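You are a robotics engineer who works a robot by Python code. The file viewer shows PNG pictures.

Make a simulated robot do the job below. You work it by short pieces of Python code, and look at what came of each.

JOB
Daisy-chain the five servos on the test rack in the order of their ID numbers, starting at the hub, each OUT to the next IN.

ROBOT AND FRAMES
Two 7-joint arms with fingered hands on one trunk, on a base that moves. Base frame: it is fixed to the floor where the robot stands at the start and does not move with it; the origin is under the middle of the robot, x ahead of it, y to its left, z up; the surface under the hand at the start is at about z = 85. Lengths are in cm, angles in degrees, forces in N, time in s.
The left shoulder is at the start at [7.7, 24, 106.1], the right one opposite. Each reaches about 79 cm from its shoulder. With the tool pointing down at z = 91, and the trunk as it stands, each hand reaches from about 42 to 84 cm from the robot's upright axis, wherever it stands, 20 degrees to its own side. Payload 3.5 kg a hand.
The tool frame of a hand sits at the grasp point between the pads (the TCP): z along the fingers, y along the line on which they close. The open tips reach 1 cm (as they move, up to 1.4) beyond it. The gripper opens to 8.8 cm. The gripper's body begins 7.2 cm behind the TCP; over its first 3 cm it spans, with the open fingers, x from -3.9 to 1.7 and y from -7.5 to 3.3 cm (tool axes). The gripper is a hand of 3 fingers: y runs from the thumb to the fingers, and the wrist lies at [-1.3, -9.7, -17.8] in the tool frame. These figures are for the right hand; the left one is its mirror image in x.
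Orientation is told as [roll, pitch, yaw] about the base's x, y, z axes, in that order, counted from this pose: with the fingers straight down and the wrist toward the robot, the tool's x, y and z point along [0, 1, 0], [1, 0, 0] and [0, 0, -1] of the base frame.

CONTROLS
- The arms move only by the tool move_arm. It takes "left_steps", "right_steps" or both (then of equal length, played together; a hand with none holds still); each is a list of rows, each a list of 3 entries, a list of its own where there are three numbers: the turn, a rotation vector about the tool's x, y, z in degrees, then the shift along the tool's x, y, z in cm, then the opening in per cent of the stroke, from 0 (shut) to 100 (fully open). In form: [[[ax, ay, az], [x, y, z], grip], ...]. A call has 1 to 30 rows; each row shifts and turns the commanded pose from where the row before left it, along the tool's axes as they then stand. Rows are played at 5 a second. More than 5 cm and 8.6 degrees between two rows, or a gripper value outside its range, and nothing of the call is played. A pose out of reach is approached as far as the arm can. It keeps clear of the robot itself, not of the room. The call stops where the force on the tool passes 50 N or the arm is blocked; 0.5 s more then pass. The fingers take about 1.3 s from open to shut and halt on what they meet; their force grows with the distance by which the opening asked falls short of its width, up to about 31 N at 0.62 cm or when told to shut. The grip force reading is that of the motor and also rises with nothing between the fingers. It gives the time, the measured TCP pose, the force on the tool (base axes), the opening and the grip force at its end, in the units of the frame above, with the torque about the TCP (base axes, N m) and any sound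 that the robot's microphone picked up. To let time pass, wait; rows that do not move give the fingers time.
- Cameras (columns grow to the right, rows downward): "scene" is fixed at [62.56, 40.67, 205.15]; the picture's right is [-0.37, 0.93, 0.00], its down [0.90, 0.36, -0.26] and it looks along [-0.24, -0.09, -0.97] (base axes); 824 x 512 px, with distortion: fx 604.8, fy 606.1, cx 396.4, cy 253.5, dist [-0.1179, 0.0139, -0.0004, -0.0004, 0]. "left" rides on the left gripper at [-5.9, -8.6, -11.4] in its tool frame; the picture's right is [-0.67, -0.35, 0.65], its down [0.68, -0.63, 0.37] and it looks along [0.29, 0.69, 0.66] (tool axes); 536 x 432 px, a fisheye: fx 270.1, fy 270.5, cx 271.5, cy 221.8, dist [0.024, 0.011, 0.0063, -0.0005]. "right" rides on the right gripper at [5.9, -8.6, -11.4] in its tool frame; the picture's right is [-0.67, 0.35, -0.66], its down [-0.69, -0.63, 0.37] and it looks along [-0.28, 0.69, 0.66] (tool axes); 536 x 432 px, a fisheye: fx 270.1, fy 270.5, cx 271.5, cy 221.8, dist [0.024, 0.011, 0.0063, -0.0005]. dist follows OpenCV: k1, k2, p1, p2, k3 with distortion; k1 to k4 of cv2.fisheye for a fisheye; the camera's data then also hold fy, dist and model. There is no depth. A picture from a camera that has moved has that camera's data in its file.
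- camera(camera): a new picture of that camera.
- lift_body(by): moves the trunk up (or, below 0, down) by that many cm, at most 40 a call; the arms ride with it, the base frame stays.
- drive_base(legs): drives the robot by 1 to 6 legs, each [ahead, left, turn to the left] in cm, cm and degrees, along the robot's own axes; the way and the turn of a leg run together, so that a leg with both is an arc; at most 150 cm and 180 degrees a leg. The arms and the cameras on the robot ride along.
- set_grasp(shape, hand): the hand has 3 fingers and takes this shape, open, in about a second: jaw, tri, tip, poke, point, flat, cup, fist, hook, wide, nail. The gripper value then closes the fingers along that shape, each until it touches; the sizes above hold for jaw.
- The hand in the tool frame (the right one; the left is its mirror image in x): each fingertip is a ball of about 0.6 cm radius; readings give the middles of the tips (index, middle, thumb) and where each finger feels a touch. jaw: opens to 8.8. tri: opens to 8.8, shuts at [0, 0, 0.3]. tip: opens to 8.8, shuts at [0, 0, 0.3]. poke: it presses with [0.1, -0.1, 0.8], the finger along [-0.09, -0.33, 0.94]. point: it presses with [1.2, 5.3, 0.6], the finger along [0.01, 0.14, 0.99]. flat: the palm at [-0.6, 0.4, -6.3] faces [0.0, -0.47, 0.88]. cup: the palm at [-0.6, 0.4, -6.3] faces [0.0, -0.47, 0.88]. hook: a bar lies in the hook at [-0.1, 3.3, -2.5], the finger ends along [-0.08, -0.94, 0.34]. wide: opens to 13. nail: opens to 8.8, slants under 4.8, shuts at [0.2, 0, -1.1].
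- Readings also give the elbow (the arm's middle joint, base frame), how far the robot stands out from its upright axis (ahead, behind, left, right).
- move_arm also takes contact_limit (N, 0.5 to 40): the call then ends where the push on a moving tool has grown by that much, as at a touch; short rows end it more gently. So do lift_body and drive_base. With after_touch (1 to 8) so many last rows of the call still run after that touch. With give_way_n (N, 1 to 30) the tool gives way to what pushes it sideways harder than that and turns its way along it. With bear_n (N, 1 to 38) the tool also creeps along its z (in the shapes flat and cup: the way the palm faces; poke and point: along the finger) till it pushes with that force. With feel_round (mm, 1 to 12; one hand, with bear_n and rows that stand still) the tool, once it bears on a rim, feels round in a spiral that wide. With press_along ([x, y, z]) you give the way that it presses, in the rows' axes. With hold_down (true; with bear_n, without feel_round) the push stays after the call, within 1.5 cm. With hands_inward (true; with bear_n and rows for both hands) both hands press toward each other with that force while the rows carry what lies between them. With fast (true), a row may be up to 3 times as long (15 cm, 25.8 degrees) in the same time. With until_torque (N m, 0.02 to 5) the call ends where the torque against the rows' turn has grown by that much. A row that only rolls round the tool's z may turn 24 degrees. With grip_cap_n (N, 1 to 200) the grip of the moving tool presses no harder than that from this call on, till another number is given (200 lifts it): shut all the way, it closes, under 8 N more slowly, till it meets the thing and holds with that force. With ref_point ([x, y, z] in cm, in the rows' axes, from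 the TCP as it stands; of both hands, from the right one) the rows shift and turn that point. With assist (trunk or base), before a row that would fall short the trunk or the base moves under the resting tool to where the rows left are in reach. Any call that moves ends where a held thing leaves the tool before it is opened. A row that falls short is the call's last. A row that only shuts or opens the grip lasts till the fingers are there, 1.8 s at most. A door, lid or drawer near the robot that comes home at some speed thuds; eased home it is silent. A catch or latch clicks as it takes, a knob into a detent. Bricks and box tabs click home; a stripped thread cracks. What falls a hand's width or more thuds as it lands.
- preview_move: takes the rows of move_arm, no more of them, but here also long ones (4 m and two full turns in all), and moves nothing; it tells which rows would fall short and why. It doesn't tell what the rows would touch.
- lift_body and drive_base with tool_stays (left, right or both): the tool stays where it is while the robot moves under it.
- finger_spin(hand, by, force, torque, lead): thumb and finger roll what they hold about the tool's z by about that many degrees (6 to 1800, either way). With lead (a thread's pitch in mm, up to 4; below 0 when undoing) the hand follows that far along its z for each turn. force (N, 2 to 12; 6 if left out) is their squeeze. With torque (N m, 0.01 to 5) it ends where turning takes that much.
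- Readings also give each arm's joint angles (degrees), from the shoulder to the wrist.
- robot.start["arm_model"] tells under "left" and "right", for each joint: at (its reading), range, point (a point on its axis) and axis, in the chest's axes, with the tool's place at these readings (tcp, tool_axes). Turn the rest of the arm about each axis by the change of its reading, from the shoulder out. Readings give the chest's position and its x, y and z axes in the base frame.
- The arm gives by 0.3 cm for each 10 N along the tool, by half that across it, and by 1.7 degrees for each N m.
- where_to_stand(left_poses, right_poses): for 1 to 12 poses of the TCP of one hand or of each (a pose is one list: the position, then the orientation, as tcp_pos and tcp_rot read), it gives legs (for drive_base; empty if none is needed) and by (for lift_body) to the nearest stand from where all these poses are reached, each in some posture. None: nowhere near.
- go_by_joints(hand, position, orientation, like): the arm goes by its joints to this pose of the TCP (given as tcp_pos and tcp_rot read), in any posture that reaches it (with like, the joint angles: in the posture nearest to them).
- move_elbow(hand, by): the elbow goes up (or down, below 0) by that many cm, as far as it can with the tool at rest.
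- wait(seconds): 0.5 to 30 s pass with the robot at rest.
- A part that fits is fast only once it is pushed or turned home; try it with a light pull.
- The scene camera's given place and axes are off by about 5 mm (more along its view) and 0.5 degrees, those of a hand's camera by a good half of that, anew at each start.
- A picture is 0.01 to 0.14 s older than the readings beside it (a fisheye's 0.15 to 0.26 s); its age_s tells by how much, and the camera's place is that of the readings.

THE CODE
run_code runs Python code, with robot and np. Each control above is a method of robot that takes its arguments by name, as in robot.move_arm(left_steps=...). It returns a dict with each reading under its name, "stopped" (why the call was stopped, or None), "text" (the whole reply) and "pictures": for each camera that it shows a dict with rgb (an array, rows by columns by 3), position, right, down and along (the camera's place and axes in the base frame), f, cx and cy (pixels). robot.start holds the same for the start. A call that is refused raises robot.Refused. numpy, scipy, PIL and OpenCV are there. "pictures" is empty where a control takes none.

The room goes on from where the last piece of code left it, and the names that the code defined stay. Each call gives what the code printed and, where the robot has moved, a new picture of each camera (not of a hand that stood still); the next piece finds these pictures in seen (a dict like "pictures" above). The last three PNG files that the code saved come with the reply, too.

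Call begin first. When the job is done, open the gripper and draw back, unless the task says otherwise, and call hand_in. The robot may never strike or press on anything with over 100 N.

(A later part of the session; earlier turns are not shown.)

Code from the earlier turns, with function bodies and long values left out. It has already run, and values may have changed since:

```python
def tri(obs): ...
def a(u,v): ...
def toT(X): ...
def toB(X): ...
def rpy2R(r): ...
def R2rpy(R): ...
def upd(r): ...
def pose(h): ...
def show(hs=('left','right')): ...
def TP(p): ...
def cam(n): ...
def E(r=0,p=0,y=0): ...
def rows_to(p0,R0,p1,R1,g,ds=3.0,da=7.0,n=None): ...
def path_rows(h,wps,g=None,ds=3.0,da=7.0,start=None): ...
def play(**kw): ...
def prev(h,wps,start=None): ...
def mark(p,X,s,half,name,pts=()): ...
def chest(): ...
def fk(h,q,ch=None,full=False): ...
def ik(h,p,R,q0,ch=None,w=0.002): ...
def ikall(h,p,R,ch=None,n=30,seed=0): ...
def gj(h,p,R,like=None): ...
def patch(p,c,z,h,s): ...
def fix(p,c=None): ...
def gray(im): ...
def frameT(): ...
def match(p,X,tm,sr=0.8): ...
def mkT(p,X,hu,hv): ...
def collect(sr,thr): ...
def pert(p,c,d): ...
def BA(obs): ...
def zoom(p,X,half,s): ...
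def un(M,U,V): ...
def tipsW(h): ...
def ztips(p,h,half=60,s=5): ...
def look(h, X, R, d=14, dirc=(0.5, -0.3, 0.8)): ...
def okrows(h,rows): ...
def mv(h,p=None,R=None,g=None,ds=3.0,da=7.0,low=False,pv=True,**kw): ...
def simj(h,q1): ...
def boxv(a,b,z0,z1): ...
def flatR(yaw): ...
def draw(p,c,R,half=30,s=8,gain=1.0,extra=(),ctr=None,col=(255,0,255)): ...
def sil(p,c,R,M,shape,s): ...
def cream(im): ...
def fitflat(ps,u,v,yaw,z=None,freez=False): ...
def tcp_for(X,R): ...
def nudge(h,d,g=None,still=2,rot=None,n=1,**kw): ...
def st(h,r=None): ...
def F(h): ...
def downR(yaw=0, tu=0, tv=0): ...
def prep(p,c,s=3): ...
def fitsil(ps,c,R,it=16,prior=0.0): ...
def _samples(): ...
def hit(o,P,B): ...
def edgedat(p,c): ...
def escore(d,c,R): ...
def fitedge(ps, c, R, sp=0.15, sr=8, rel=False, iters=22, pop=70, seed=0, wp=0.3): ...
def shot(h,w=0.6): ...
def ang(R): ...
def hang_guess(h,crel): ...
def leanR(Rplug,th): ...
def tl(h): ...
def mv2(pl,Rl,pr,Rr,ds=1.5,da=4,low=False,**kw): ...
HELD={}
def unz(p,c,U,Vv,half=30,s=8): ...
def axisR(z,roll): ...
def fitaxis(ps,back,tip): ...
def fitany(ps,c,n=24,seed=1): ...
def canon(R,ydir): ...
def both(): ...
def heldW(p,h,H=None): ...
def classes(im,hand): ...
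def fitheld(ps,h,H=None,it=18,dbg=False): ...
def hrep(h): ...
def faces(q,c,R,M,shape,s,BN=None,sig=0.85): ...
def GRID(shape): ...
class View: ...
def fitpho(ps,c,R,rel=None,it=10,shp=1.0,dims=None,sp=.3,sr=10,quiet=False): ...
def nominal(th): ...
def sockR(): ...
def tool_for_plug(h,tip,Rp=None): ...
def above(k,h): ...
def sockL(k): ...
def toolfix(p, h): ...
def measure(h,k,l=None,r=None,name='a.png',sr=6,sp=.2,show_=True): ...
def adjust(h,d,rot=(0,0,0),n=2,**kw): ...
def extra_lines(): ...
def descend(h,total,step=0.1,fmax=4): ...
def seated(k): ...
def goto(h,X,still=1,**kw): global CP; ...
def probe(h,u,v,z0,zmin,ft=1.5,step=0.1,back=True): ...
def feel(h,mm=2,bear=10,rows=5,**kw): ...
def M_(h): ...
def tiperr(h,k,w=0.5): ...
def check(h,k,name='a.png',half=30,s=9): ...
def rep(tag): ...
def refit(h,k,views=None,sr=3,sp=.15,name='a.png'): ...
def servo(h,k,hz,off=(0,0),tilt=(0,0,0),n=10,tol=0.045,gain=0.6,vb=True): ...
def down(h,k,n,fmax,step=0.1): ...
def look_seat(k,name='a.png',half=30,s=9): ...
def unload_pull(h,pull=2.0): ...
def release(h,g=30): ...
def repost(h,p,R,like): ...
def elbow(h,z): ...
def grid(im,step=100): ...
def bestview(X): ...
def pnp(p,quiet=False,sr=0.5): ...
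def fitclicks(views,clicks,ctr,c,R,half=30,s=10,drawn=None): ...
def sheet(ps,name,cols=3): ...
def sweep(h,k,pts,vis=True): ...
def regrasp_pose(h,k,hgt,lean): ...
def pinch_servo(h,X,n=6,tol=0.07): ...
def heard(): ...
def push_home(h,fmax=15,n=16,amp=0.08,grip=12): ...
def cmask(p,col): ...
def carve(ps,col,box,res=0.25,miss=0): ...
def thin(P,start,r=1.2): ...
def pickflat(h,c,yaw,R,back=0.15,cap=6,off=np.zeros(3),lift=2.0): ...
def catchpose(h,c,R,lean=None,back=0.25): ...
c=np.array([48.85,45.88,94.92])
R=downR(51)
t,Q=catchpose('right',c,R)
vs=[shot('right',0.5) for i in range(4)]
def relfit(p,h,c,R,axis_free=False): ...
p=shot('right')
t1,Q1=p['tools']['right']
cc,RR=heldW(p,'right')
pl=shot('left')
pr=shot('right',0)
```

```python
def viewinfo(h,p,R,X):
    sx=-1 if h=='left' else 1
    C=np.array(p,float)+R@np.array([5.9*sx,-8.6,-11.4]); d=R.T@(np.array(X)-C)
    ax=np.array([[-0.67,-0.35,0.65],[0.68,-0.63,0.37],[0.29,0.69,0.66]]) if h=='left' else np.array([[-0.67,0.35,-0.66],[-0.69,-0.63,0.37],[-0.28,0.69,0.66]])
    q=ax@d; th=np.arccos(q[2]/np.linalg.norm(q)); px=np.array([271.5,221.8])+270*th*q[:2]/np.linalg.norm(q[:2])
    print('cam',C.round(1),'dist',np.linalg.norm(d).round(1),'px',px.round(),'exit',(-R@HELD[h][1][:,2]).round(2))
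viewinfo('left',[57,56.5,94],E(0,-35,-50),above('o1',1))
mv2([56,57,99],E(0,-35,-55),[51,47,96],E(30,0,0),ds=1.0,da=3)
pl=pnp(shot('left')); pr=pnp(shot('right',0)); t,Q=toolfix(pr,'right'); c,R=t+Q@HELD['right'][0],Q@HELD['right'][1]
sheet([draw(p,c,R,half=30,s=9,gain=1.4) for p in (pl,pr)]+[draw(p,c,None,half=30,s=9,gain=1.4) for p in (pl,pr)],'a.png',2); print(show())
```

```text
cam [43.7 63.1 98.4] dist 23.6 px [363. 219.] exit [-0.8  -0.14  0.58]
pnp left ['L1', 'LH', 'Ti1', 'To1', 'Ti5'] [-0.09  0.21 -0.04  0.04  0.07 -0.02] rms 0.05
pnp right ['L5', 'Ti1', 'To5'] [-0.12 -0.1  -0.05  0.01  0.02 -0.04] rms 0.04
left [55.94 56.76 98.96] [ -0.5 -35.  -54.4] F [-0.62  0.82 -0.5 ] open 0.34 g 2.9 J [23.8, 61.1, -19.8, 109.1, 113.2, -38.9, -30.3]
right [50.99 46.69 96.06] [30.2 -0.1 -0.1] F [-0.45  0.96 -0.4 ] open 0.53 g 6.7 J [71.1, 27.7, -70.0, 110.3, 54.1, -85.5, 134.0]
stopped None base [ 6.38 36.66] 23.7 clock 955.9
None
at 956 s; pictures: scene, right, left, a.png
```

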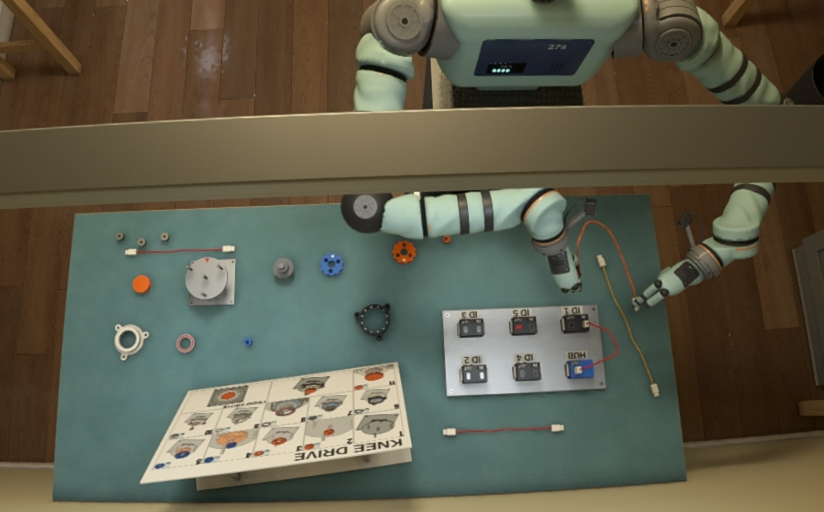

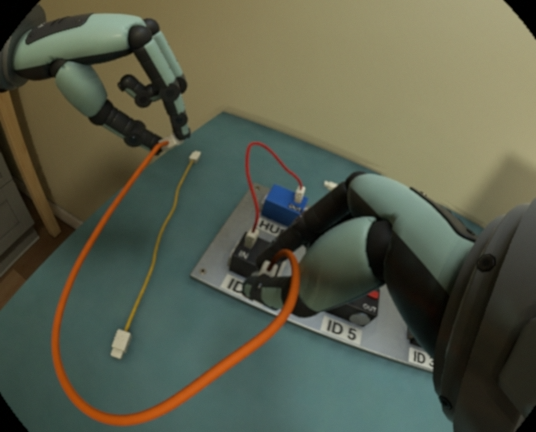

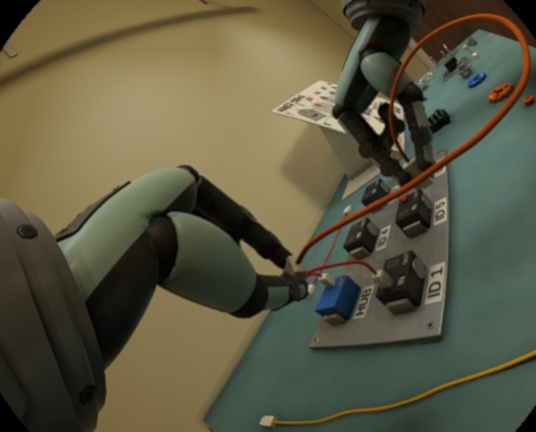

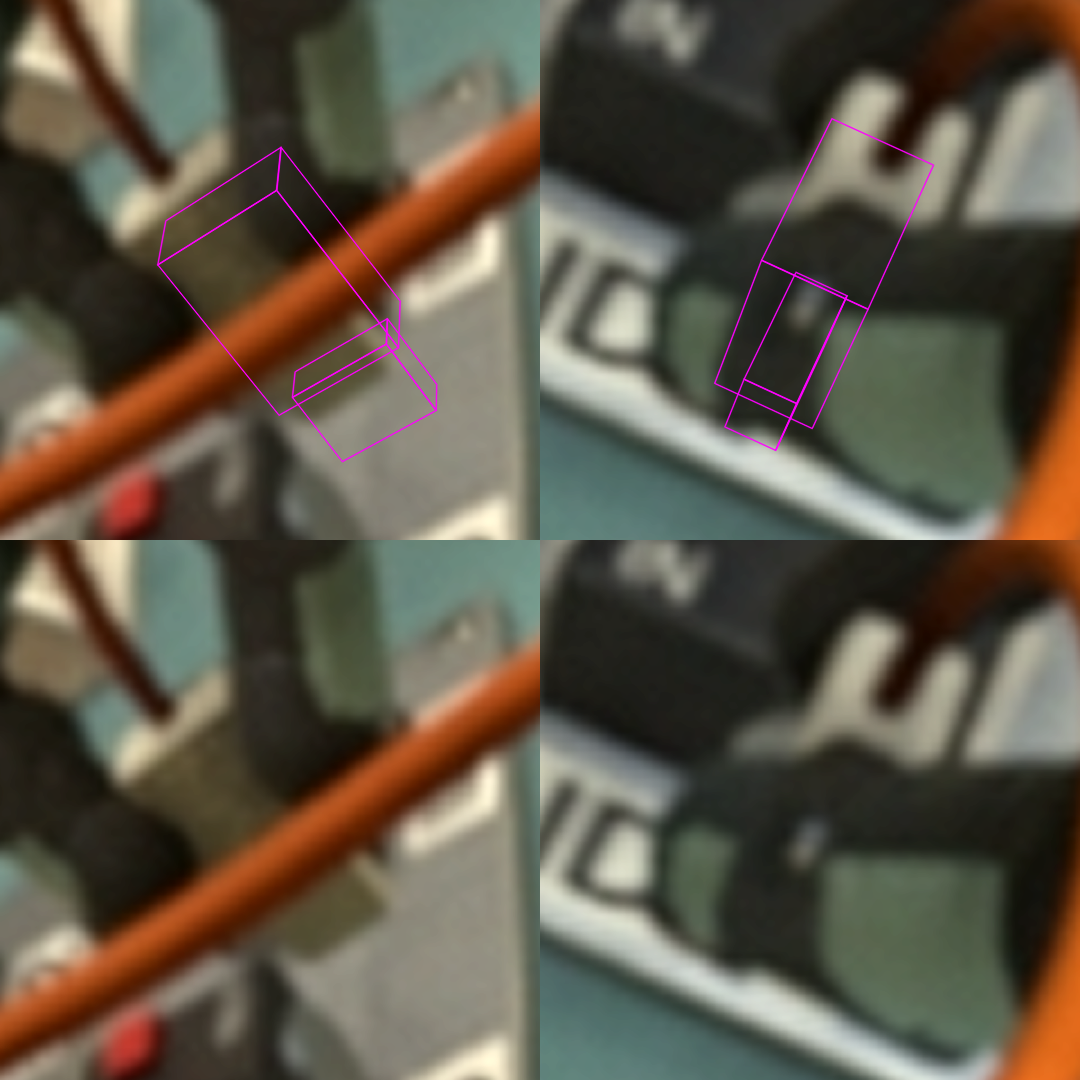

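```python
V=[]
for tgt in ([51,47,93],[47.5,50.5,94],[56,46.5,93.5]):
    mv('right',tgt,E(30,0,0),ds=1,low=True); pl=shot('left'); V.append(pl)
pr=shot('right',0)
HELD['right']=(np.array([-0.2,-0.05,0.33]),HELD['right'][1])
sheet([draw(p,*heldW(p,'right'),half=30,s=7,gain=1.6) for p in V+[pr]]+[draw(p,heldW(p,'right')[0],None,half=30,s=7,gain=1.6) for p in V+[pr]],'a.png',4)
```

```text
at 963 s; pictures: scene, right, a.png
```

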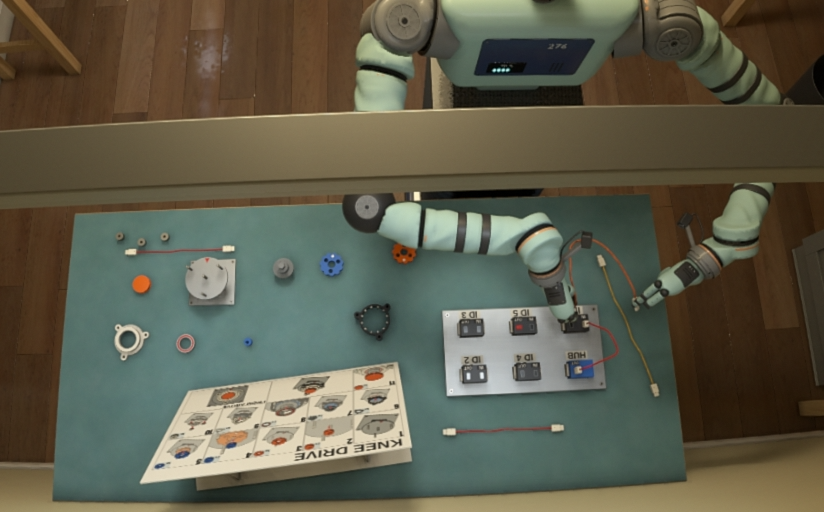

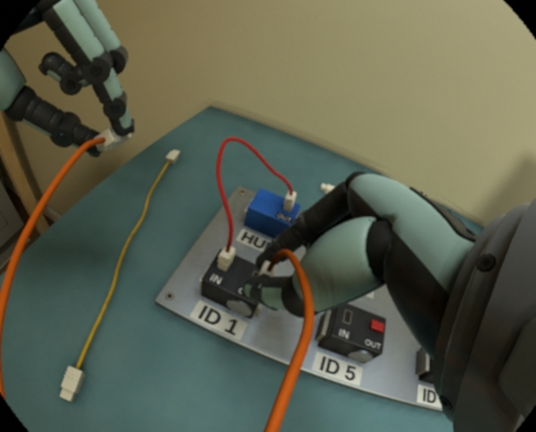

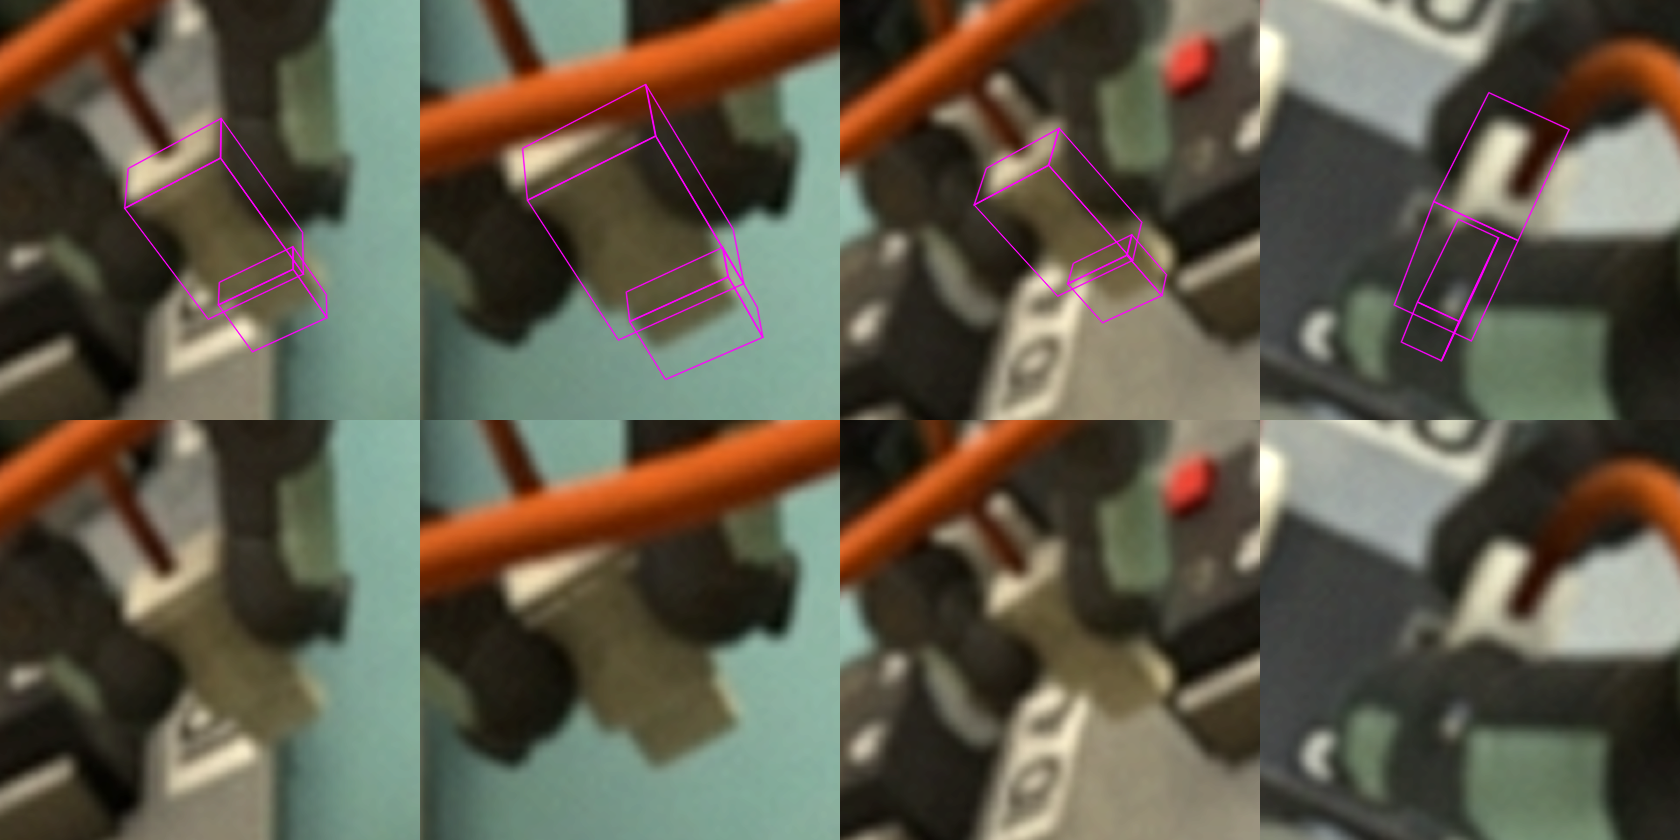

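```python
c,R=fitpho(V+[pr],np.array([-0.22,-0.07,0.4]),HELD['right'][1],rel='right',shp=2.0,sp=0.3,sr=15,it=16)
HELD['right']=(c,R); hrep('right')
sheet([draw(p,*heldW(p,'right'),half=30,s=7,gain=1.6) for p in V+[pr]],'a.png',4)
```

```text
shifts [-0.5 -2.4  2.6  2.   0.5 -2.3 -1.6 -2.3] 
right c [-0.4   0.06  0.39] nose [-0.56 -0.08  0.82] wide [-0.11  0.99  0.03] tip [-1.29 -0.07  1.68] tool rpy for plug down [34.54 -4.78  4.33]
at 963 s; pictures: a.png
```

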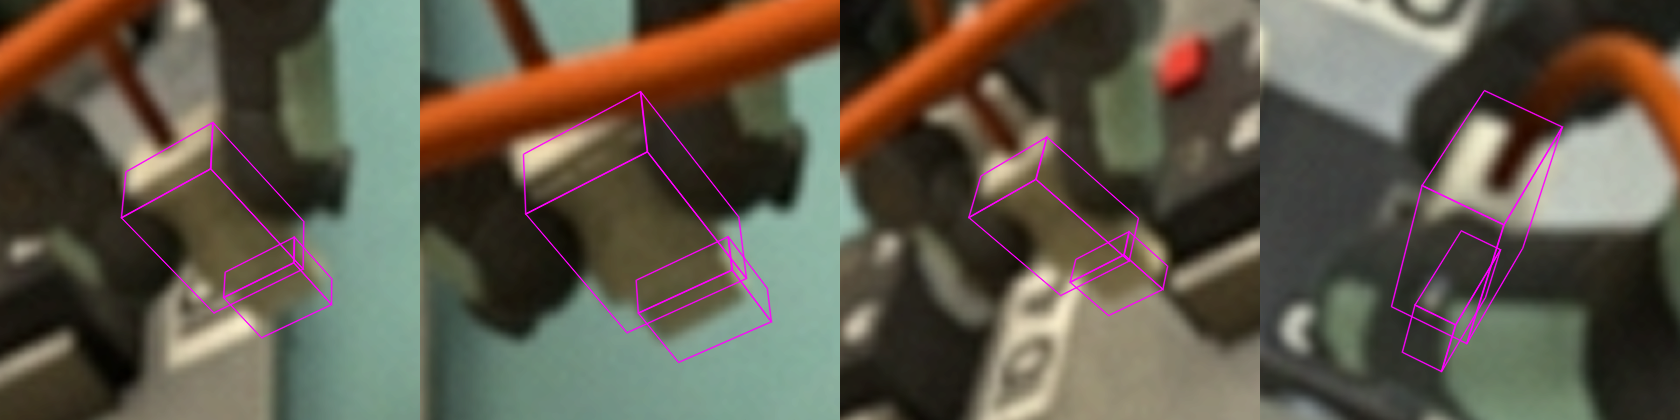

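```python
V2=[]
mv('right',[50,49,95],E(30,0,25),ds=1,da=4); mv('right',[47.5,50.5,95],E(30,0,60),ds=1,da=4,low=True); V2.append(shot('left'))
mv('right',[47.5,50.5,97],E(45,0,30),ds=1,da=4,low=True); V2.append(shot('left'))
mv('right',[50,48,95],E(30,0,0),ds=1,da=4,low=True)
mv('left',[53,56,95],E(0,-38,-12),ds=1,da=4); V2.append(shot('left')); pr=shot('right',0)
HELD['right']=(np.array([-0.2,-0.05,0.33]),nominal(30))
sheet([draw(p,*heldW(p,'right'),half=30,s=7,gain=1.6) for p in V2+[pr]]+[draw(p,heldW(p,'right')[0],None,half=30,s=7,gain=1.6) for p in V2+[pr]],'a.png',4)
```

```text
at 976 s; pictures: scene, right, left, a.png
```

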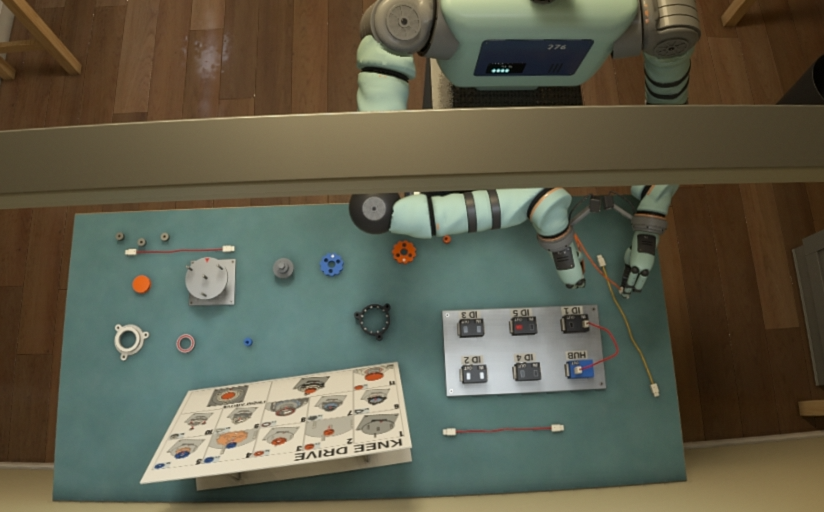

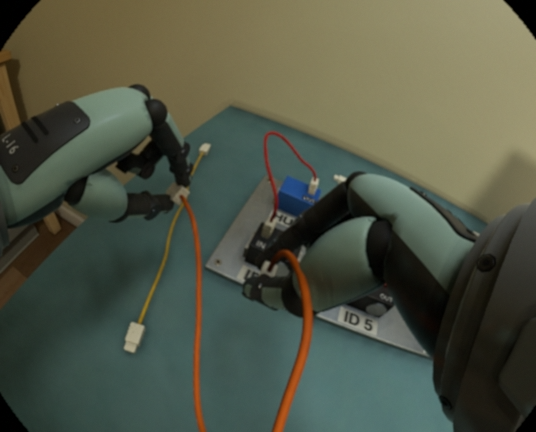

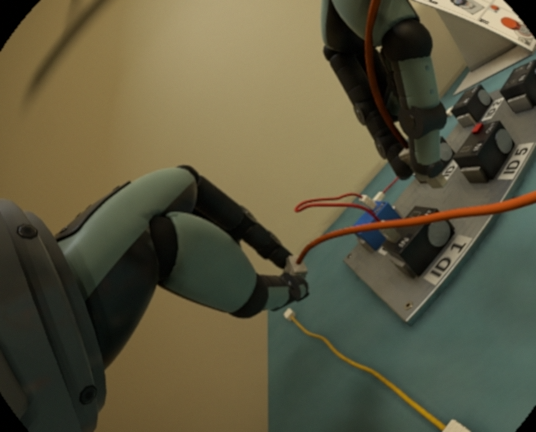

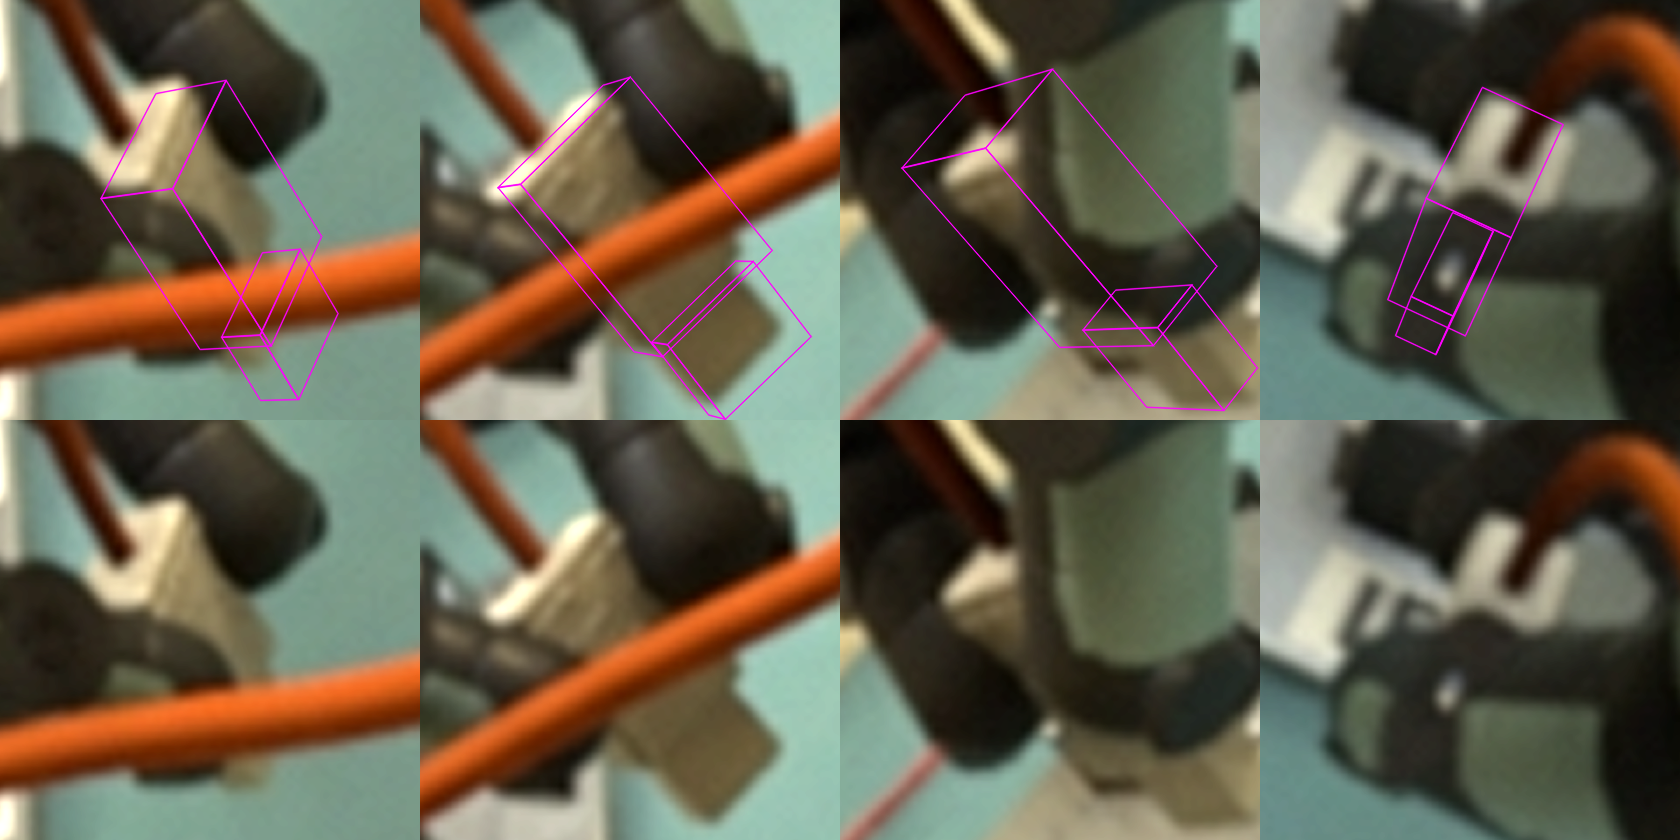

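```python
allv=V+V2+[pr]
c,R=fitpho(allv,np.array([-0.2,-0.05,0.33]),nominal(30),rel='right',shp=2.5,sp=0.3,sr=15,it=16,dims=np.array([0.72,1.2,1.68,0.39,0.95,0.74]))
HELD['right']=(c,R); hrep('right')
sheet([draw(p,*heldW(p,'right'),half=34,s=6,gain=1.6) for p in allv],'a.png',4)
```

```text
shifts [-0.6  0.4 -3.1 -0.1  0.2  0.2 -1.5 -2.1 -1.2  0.8 -0.2  5.4 -1.6 -1.6] [0.78 1.15 1.59 0.38 0.87 0.75]
right c [-0.43 -0.06  0.18] nose [-0.53 -0.05  0.85] wide [0.02 1.   0.07] tip [-1.26 -0.14  1.51] tool rpy for plug down [32.16 -3.06 -3.01]
at 976 s; pictures: a.png
```

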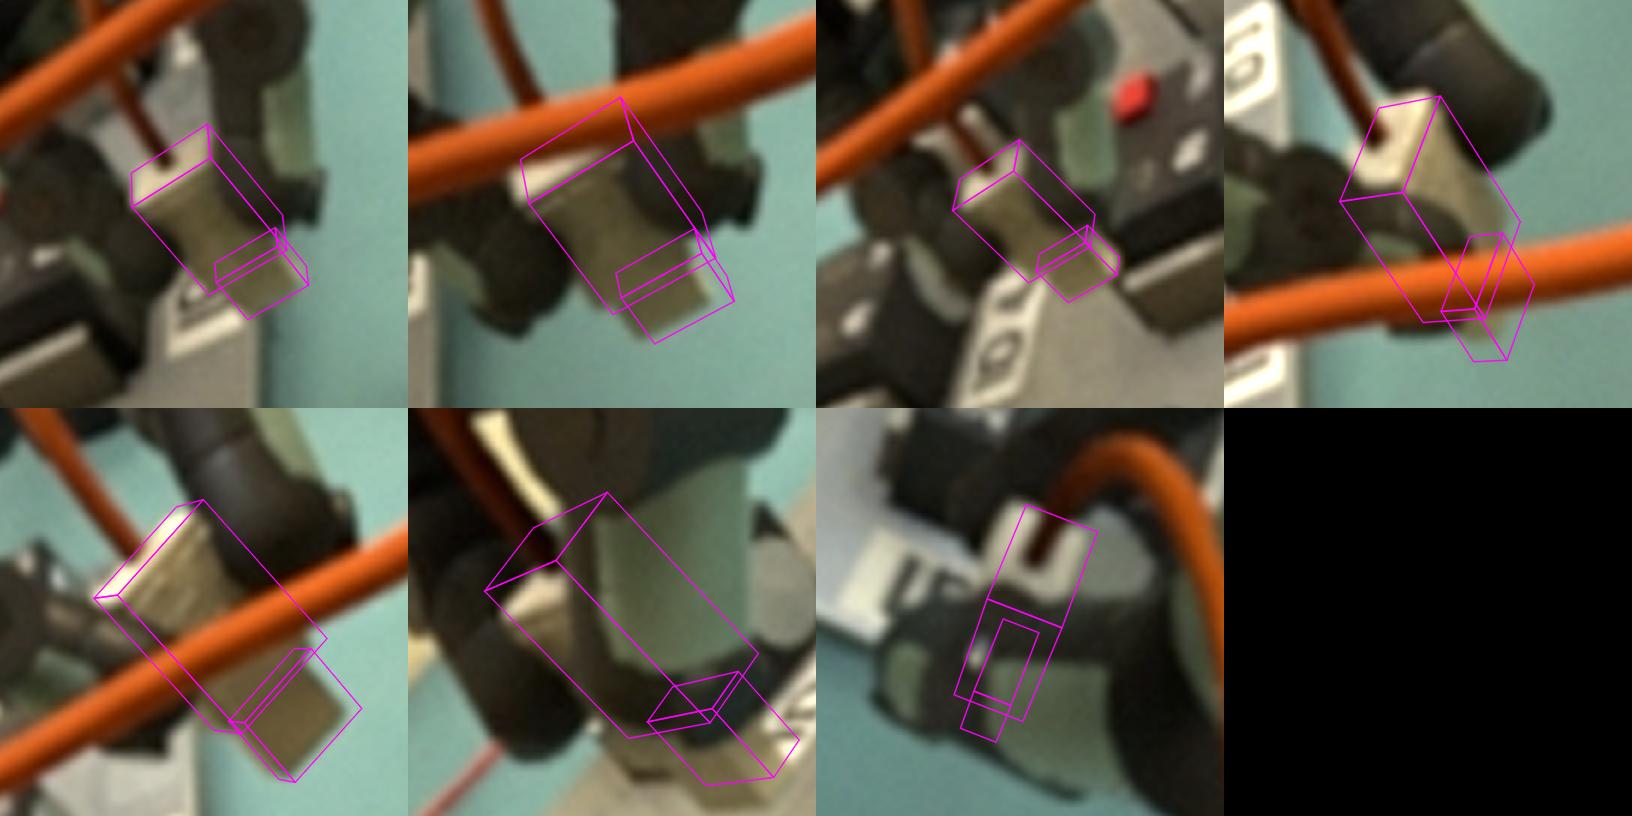

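```python
HELD['right']=(np.array([-0.2,-0.06,0.35]),nominal(31))
t,Q=tool_for_plug('right',above('o1',3.0)); print(t,R2rpy(Q))
viewinfo('left',[56.5,56,94.5],E(0,-36,-38),above('o1',1))
mv2([56.5,56,94.5],E(0,-36,-38),t,Q,ds=0.8,da=3)
t,Q=tool_for_plug('right',above('o1',0.9)); mv('right',t,Q,ds=0.5,low=True)
servo('right','o1',0.5); q2,q,c,R=check('right','o1'); print(show())
```

```text
[58.53 46.83 93.59] [31.  -0.   0.6]
cam [42.1 59.8 98.7] dist 22.7 px [379. 221.] exit [-0.76 -0.3   0.57]
err [-0.09 -0.13  0.75] ang [0.03 0.23 0.08] F [-0.41  1.05 -0.6 ]
err [-0.05  0.08  0.68] ang [-0.02  0.24  0.18] F [-0.09  0.04 -0.7 ]
err [0.06 0.09 0.58] ang [0.02 0.13 0.1 ] F [-0.31  0.03  0.6 ]
err [-0.15  0.01  0.27] ang [0.03 0.13 0.21] F [ 0.22  0.01 -0.4 ]
err [ 0.05 -0.12  0.64] ang [-0.02  0.24  0.24] F [-0.64  0.28  0.1 ]
err [ 0.11 -0.16  0.36] ang [0.02 0.22 0.2 ] F [-0.48 -0.34 -0.2 ]
err [0.19 0.11 0.47] ang [0.01 0.11 0.24] F [-0.3  -0.19 -0.1 ]
err [-0.02 -0.13  0.55] ang [0.05 0.14 0.12] F [ 0.01 -0.22 -0.2 ]
err [-0.03  0.07  0.57] ang [-0.01  0.14  0.25] F [ 0.37 -0.16  0.  ]
err [-0.03  0.07  0.57] ang [-0.01  0.14  0.25] F [0.3  0.19 0.2 ]
tip [0.08 0.08 0.3 ] [0.01 0.13 0.26]
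left [56.6  56.07 94.46] [ -0.  -36.3 -38.1] F [0.45 0.02 0.  ] open 0.34 g 2.8 J [18.8, 57.0, -25.5, 115.0, 57.5, -24.7, 12.0]
right [58.55 46.98 90.92] [31.   0.1  0.8] F [0.67 0.03 0.3 ] open 0.53 g 6.2 J [70.5, 24.8, -72.4, 89.6, 48.7, -63.3, 117.9]
stopped None base [ 6.38 36.66] 23.7 clock 992.8
None
at 993 s; pictures: scene, right, left, a.png
```

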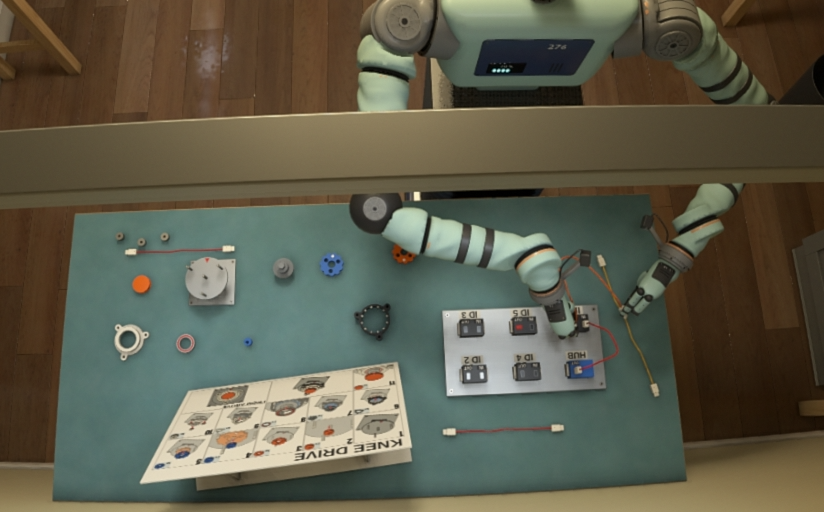

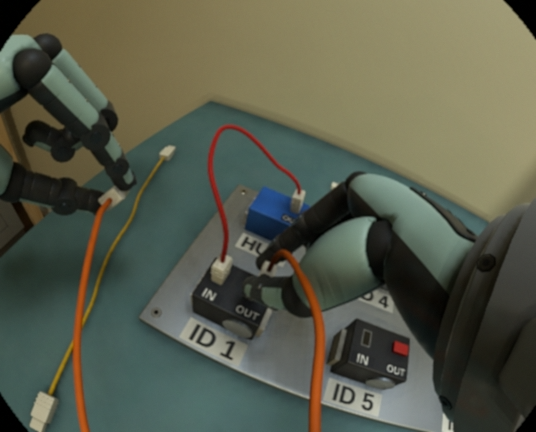

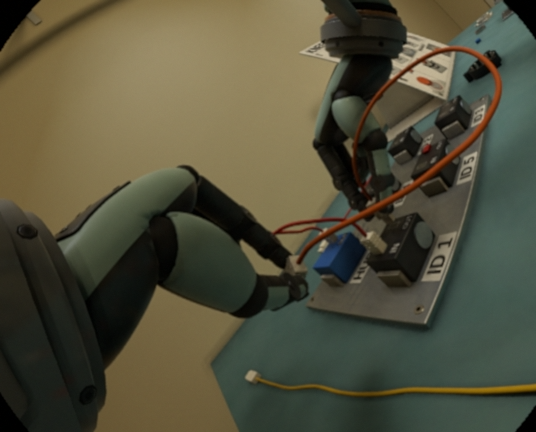

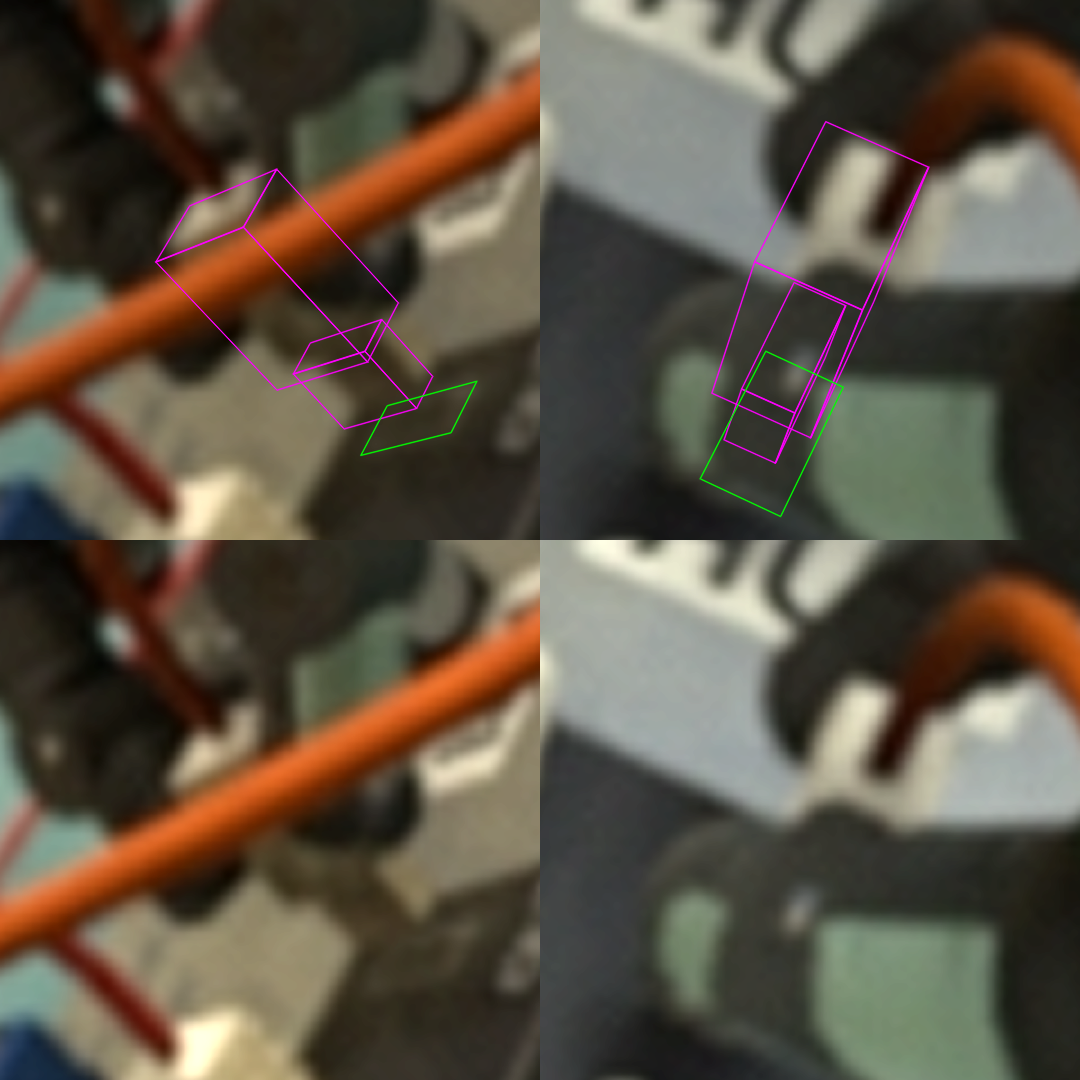

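```python
mv('left',[55.5,55.5,97.5],E(0,-38,-38),ds=0.8)
HELD['right']=(np.array([-0.05,-0.06,0.42]),nominal(31))
refit('right','o1',sr=3,sp=0.12); q2,q,c,R=check('right','o1','b.png',half=26,s=10)
```

```text
right c [ 0.06 -0.34  0.23] nose [-0.49 -0.08  0.87] wide [-0.08  1.    0.05] tip [-0.71 -0.47  1.59] tool rpy for plug down [29.5  -4.77  2.42]
tip [-0.34  0.28  0.56] [ 1.3   4.95 -2.04]
tip [-0.34  0.28  0.55] [ 1.34  4.94 -2.09]
at 995 s; pictures: scene, left, a.png, b.png
```

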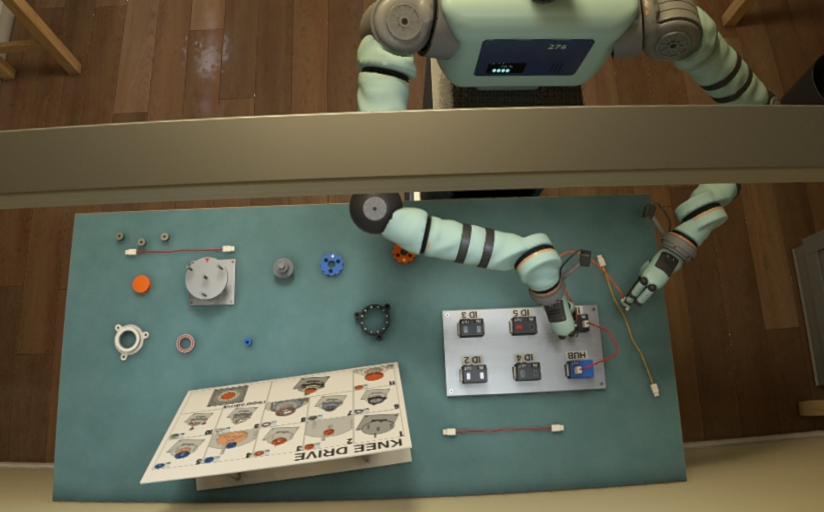

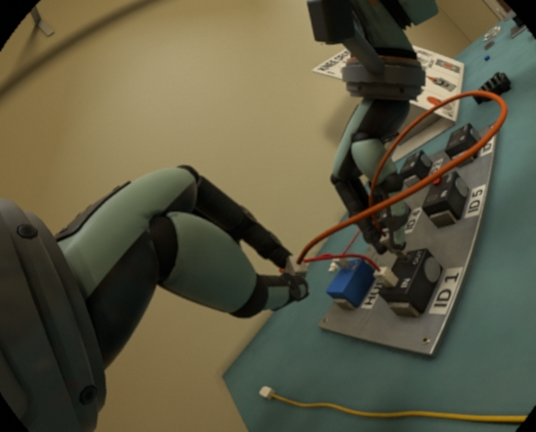

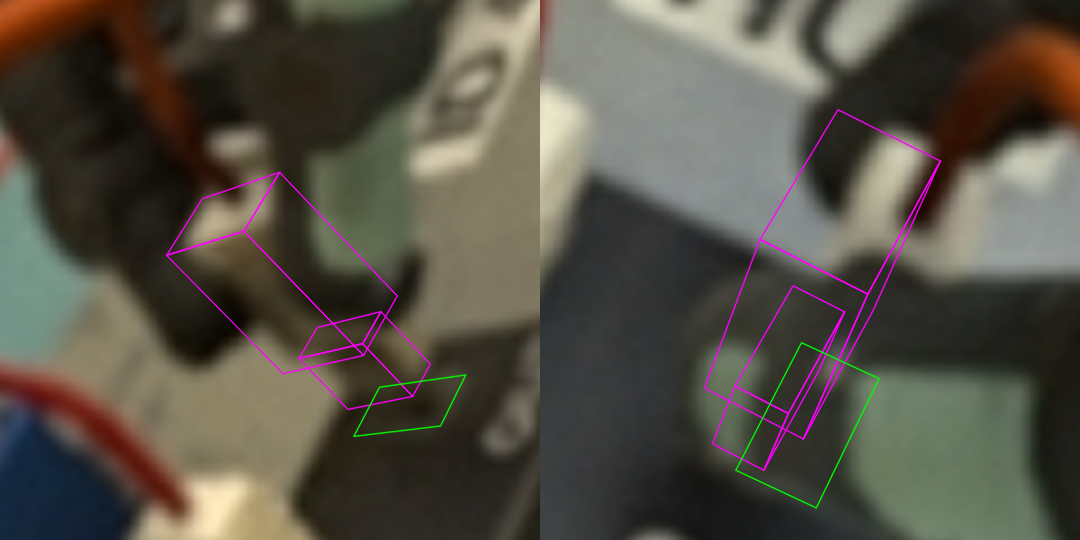

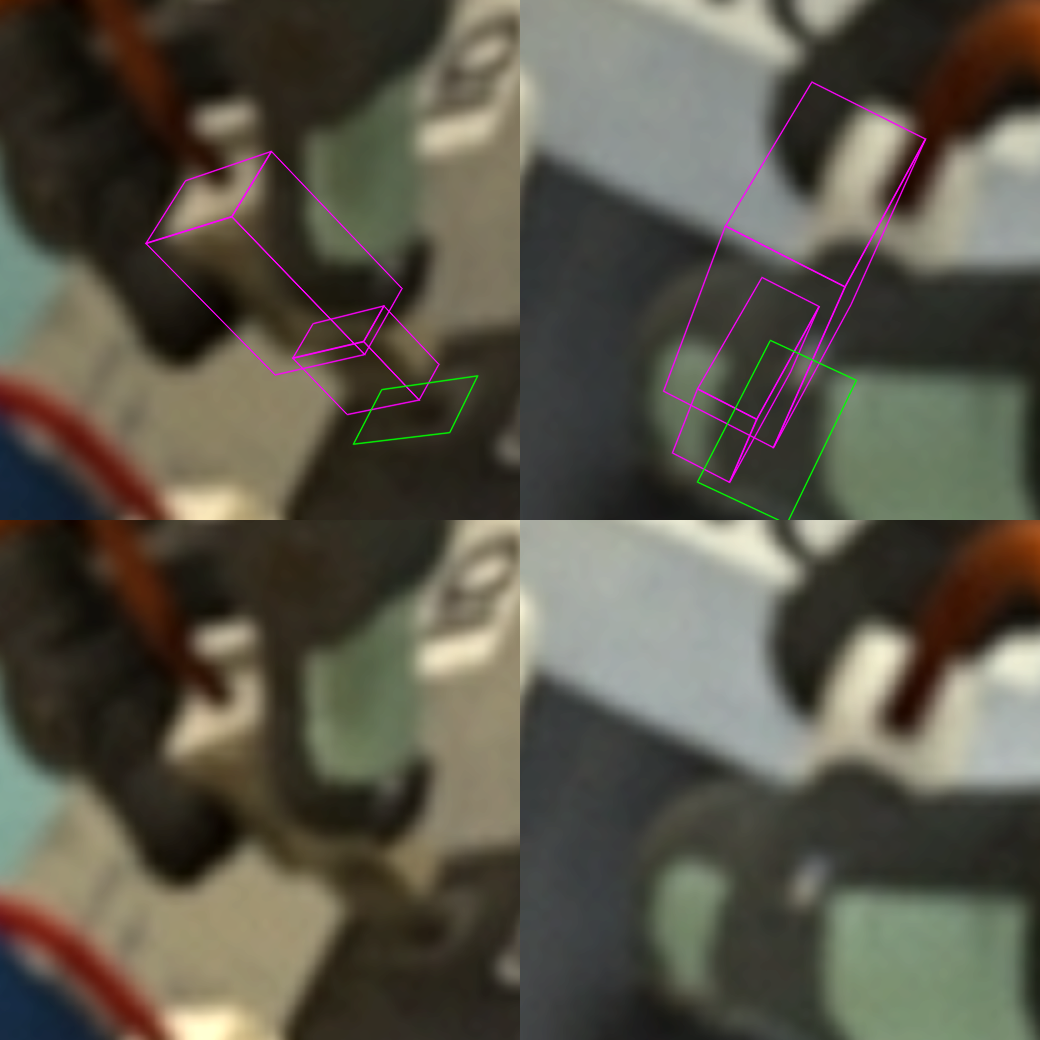

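```python
HELD['right']=(np.array([-0.39,-0.06,0.24]),nominal(31.5))
q2,q,c,R=check('right','o1','b.png',half=26,s=10); st('right')
```

```text
tip [ 0.09 -0.15  0.3 ] [-0.5   0.12  0.27]
[58.55 46.98 90.92] [31.   0.1  0.8] F [ 0.11 -0.49  0.2 ] open 0.53 g 6.3 tips [ 0.1   0.91  0.34  0.01 -1.15  0.19] []
at 996 s; pictures: scene, b.png
```

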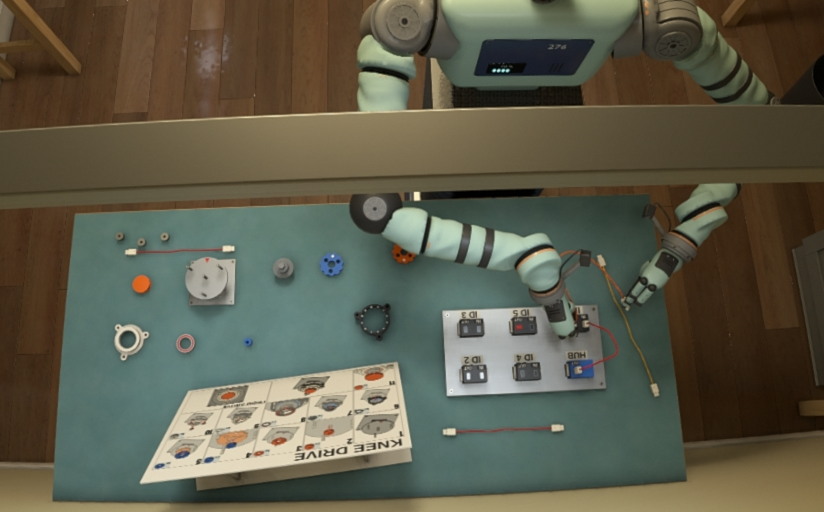

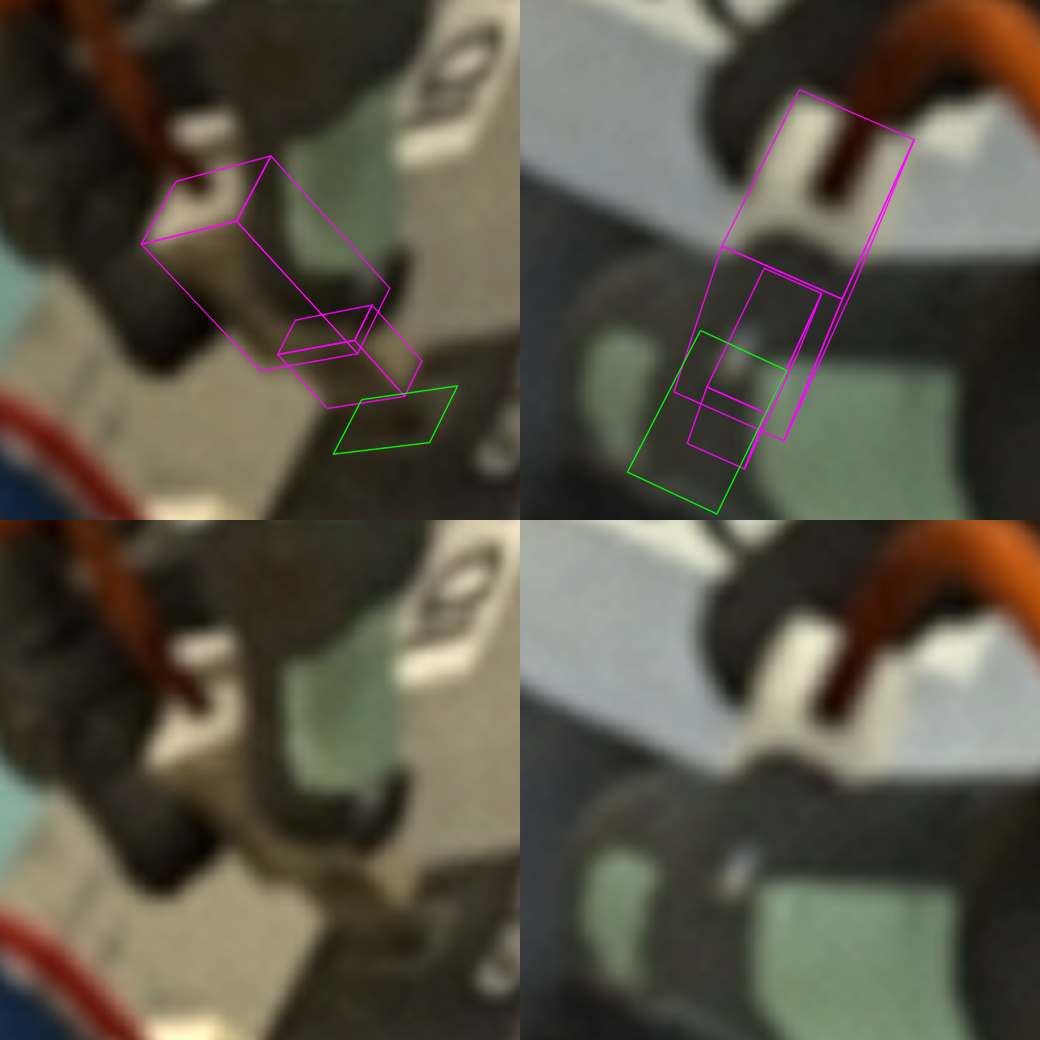

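```python
servo('right','o1',0.2,tol=0.06,gain=0.45,n=8); down('right','o1',8,2.0); q2,q,c,R=check('right','o1','b.png',half=26,s=10)
```

```text
err [ 0.08 -0.15  0.3 ] ang [-0.5   0.12  0.27] F [-1.05  0.35  0.1 ]
err [-0.08 -0.07  0.4 ] ang [-0.45  0.23  0.17] F [ 0.44 -0.74  0.6 ]
err [ 0.08 -0.04  0.19] ang [-0.48  0.22  0.24] F [-0.03 -0.31 -0.3 ]
err [-0.07 -0.12  0.24] ang [-0.45  0.12  0.17] F [0.32 0.73 0.2 ]
err [0.04 0.04 0.32] ang [-0.49  0.12  0.22] F [ 0.64 -0.28 -0.3 ]
tip [-0.13  0.15  0.18] F [-0.05 -0.23  0.09] []
tip [-0.09  0.    0.  ] F [-0.21 -0.33  0.75] []
tip [-0.11 -0.01 -0.03] F [ 0.22 -0.02  1.82] []
tip [-0.17  0.05 -0.12] F [0.2  0.23 2.81] []
tip [-0.17  0.05 -0.12] [-0.48  0.13  0.19]
at 1006 s; pictures: scene, right, b.png
```

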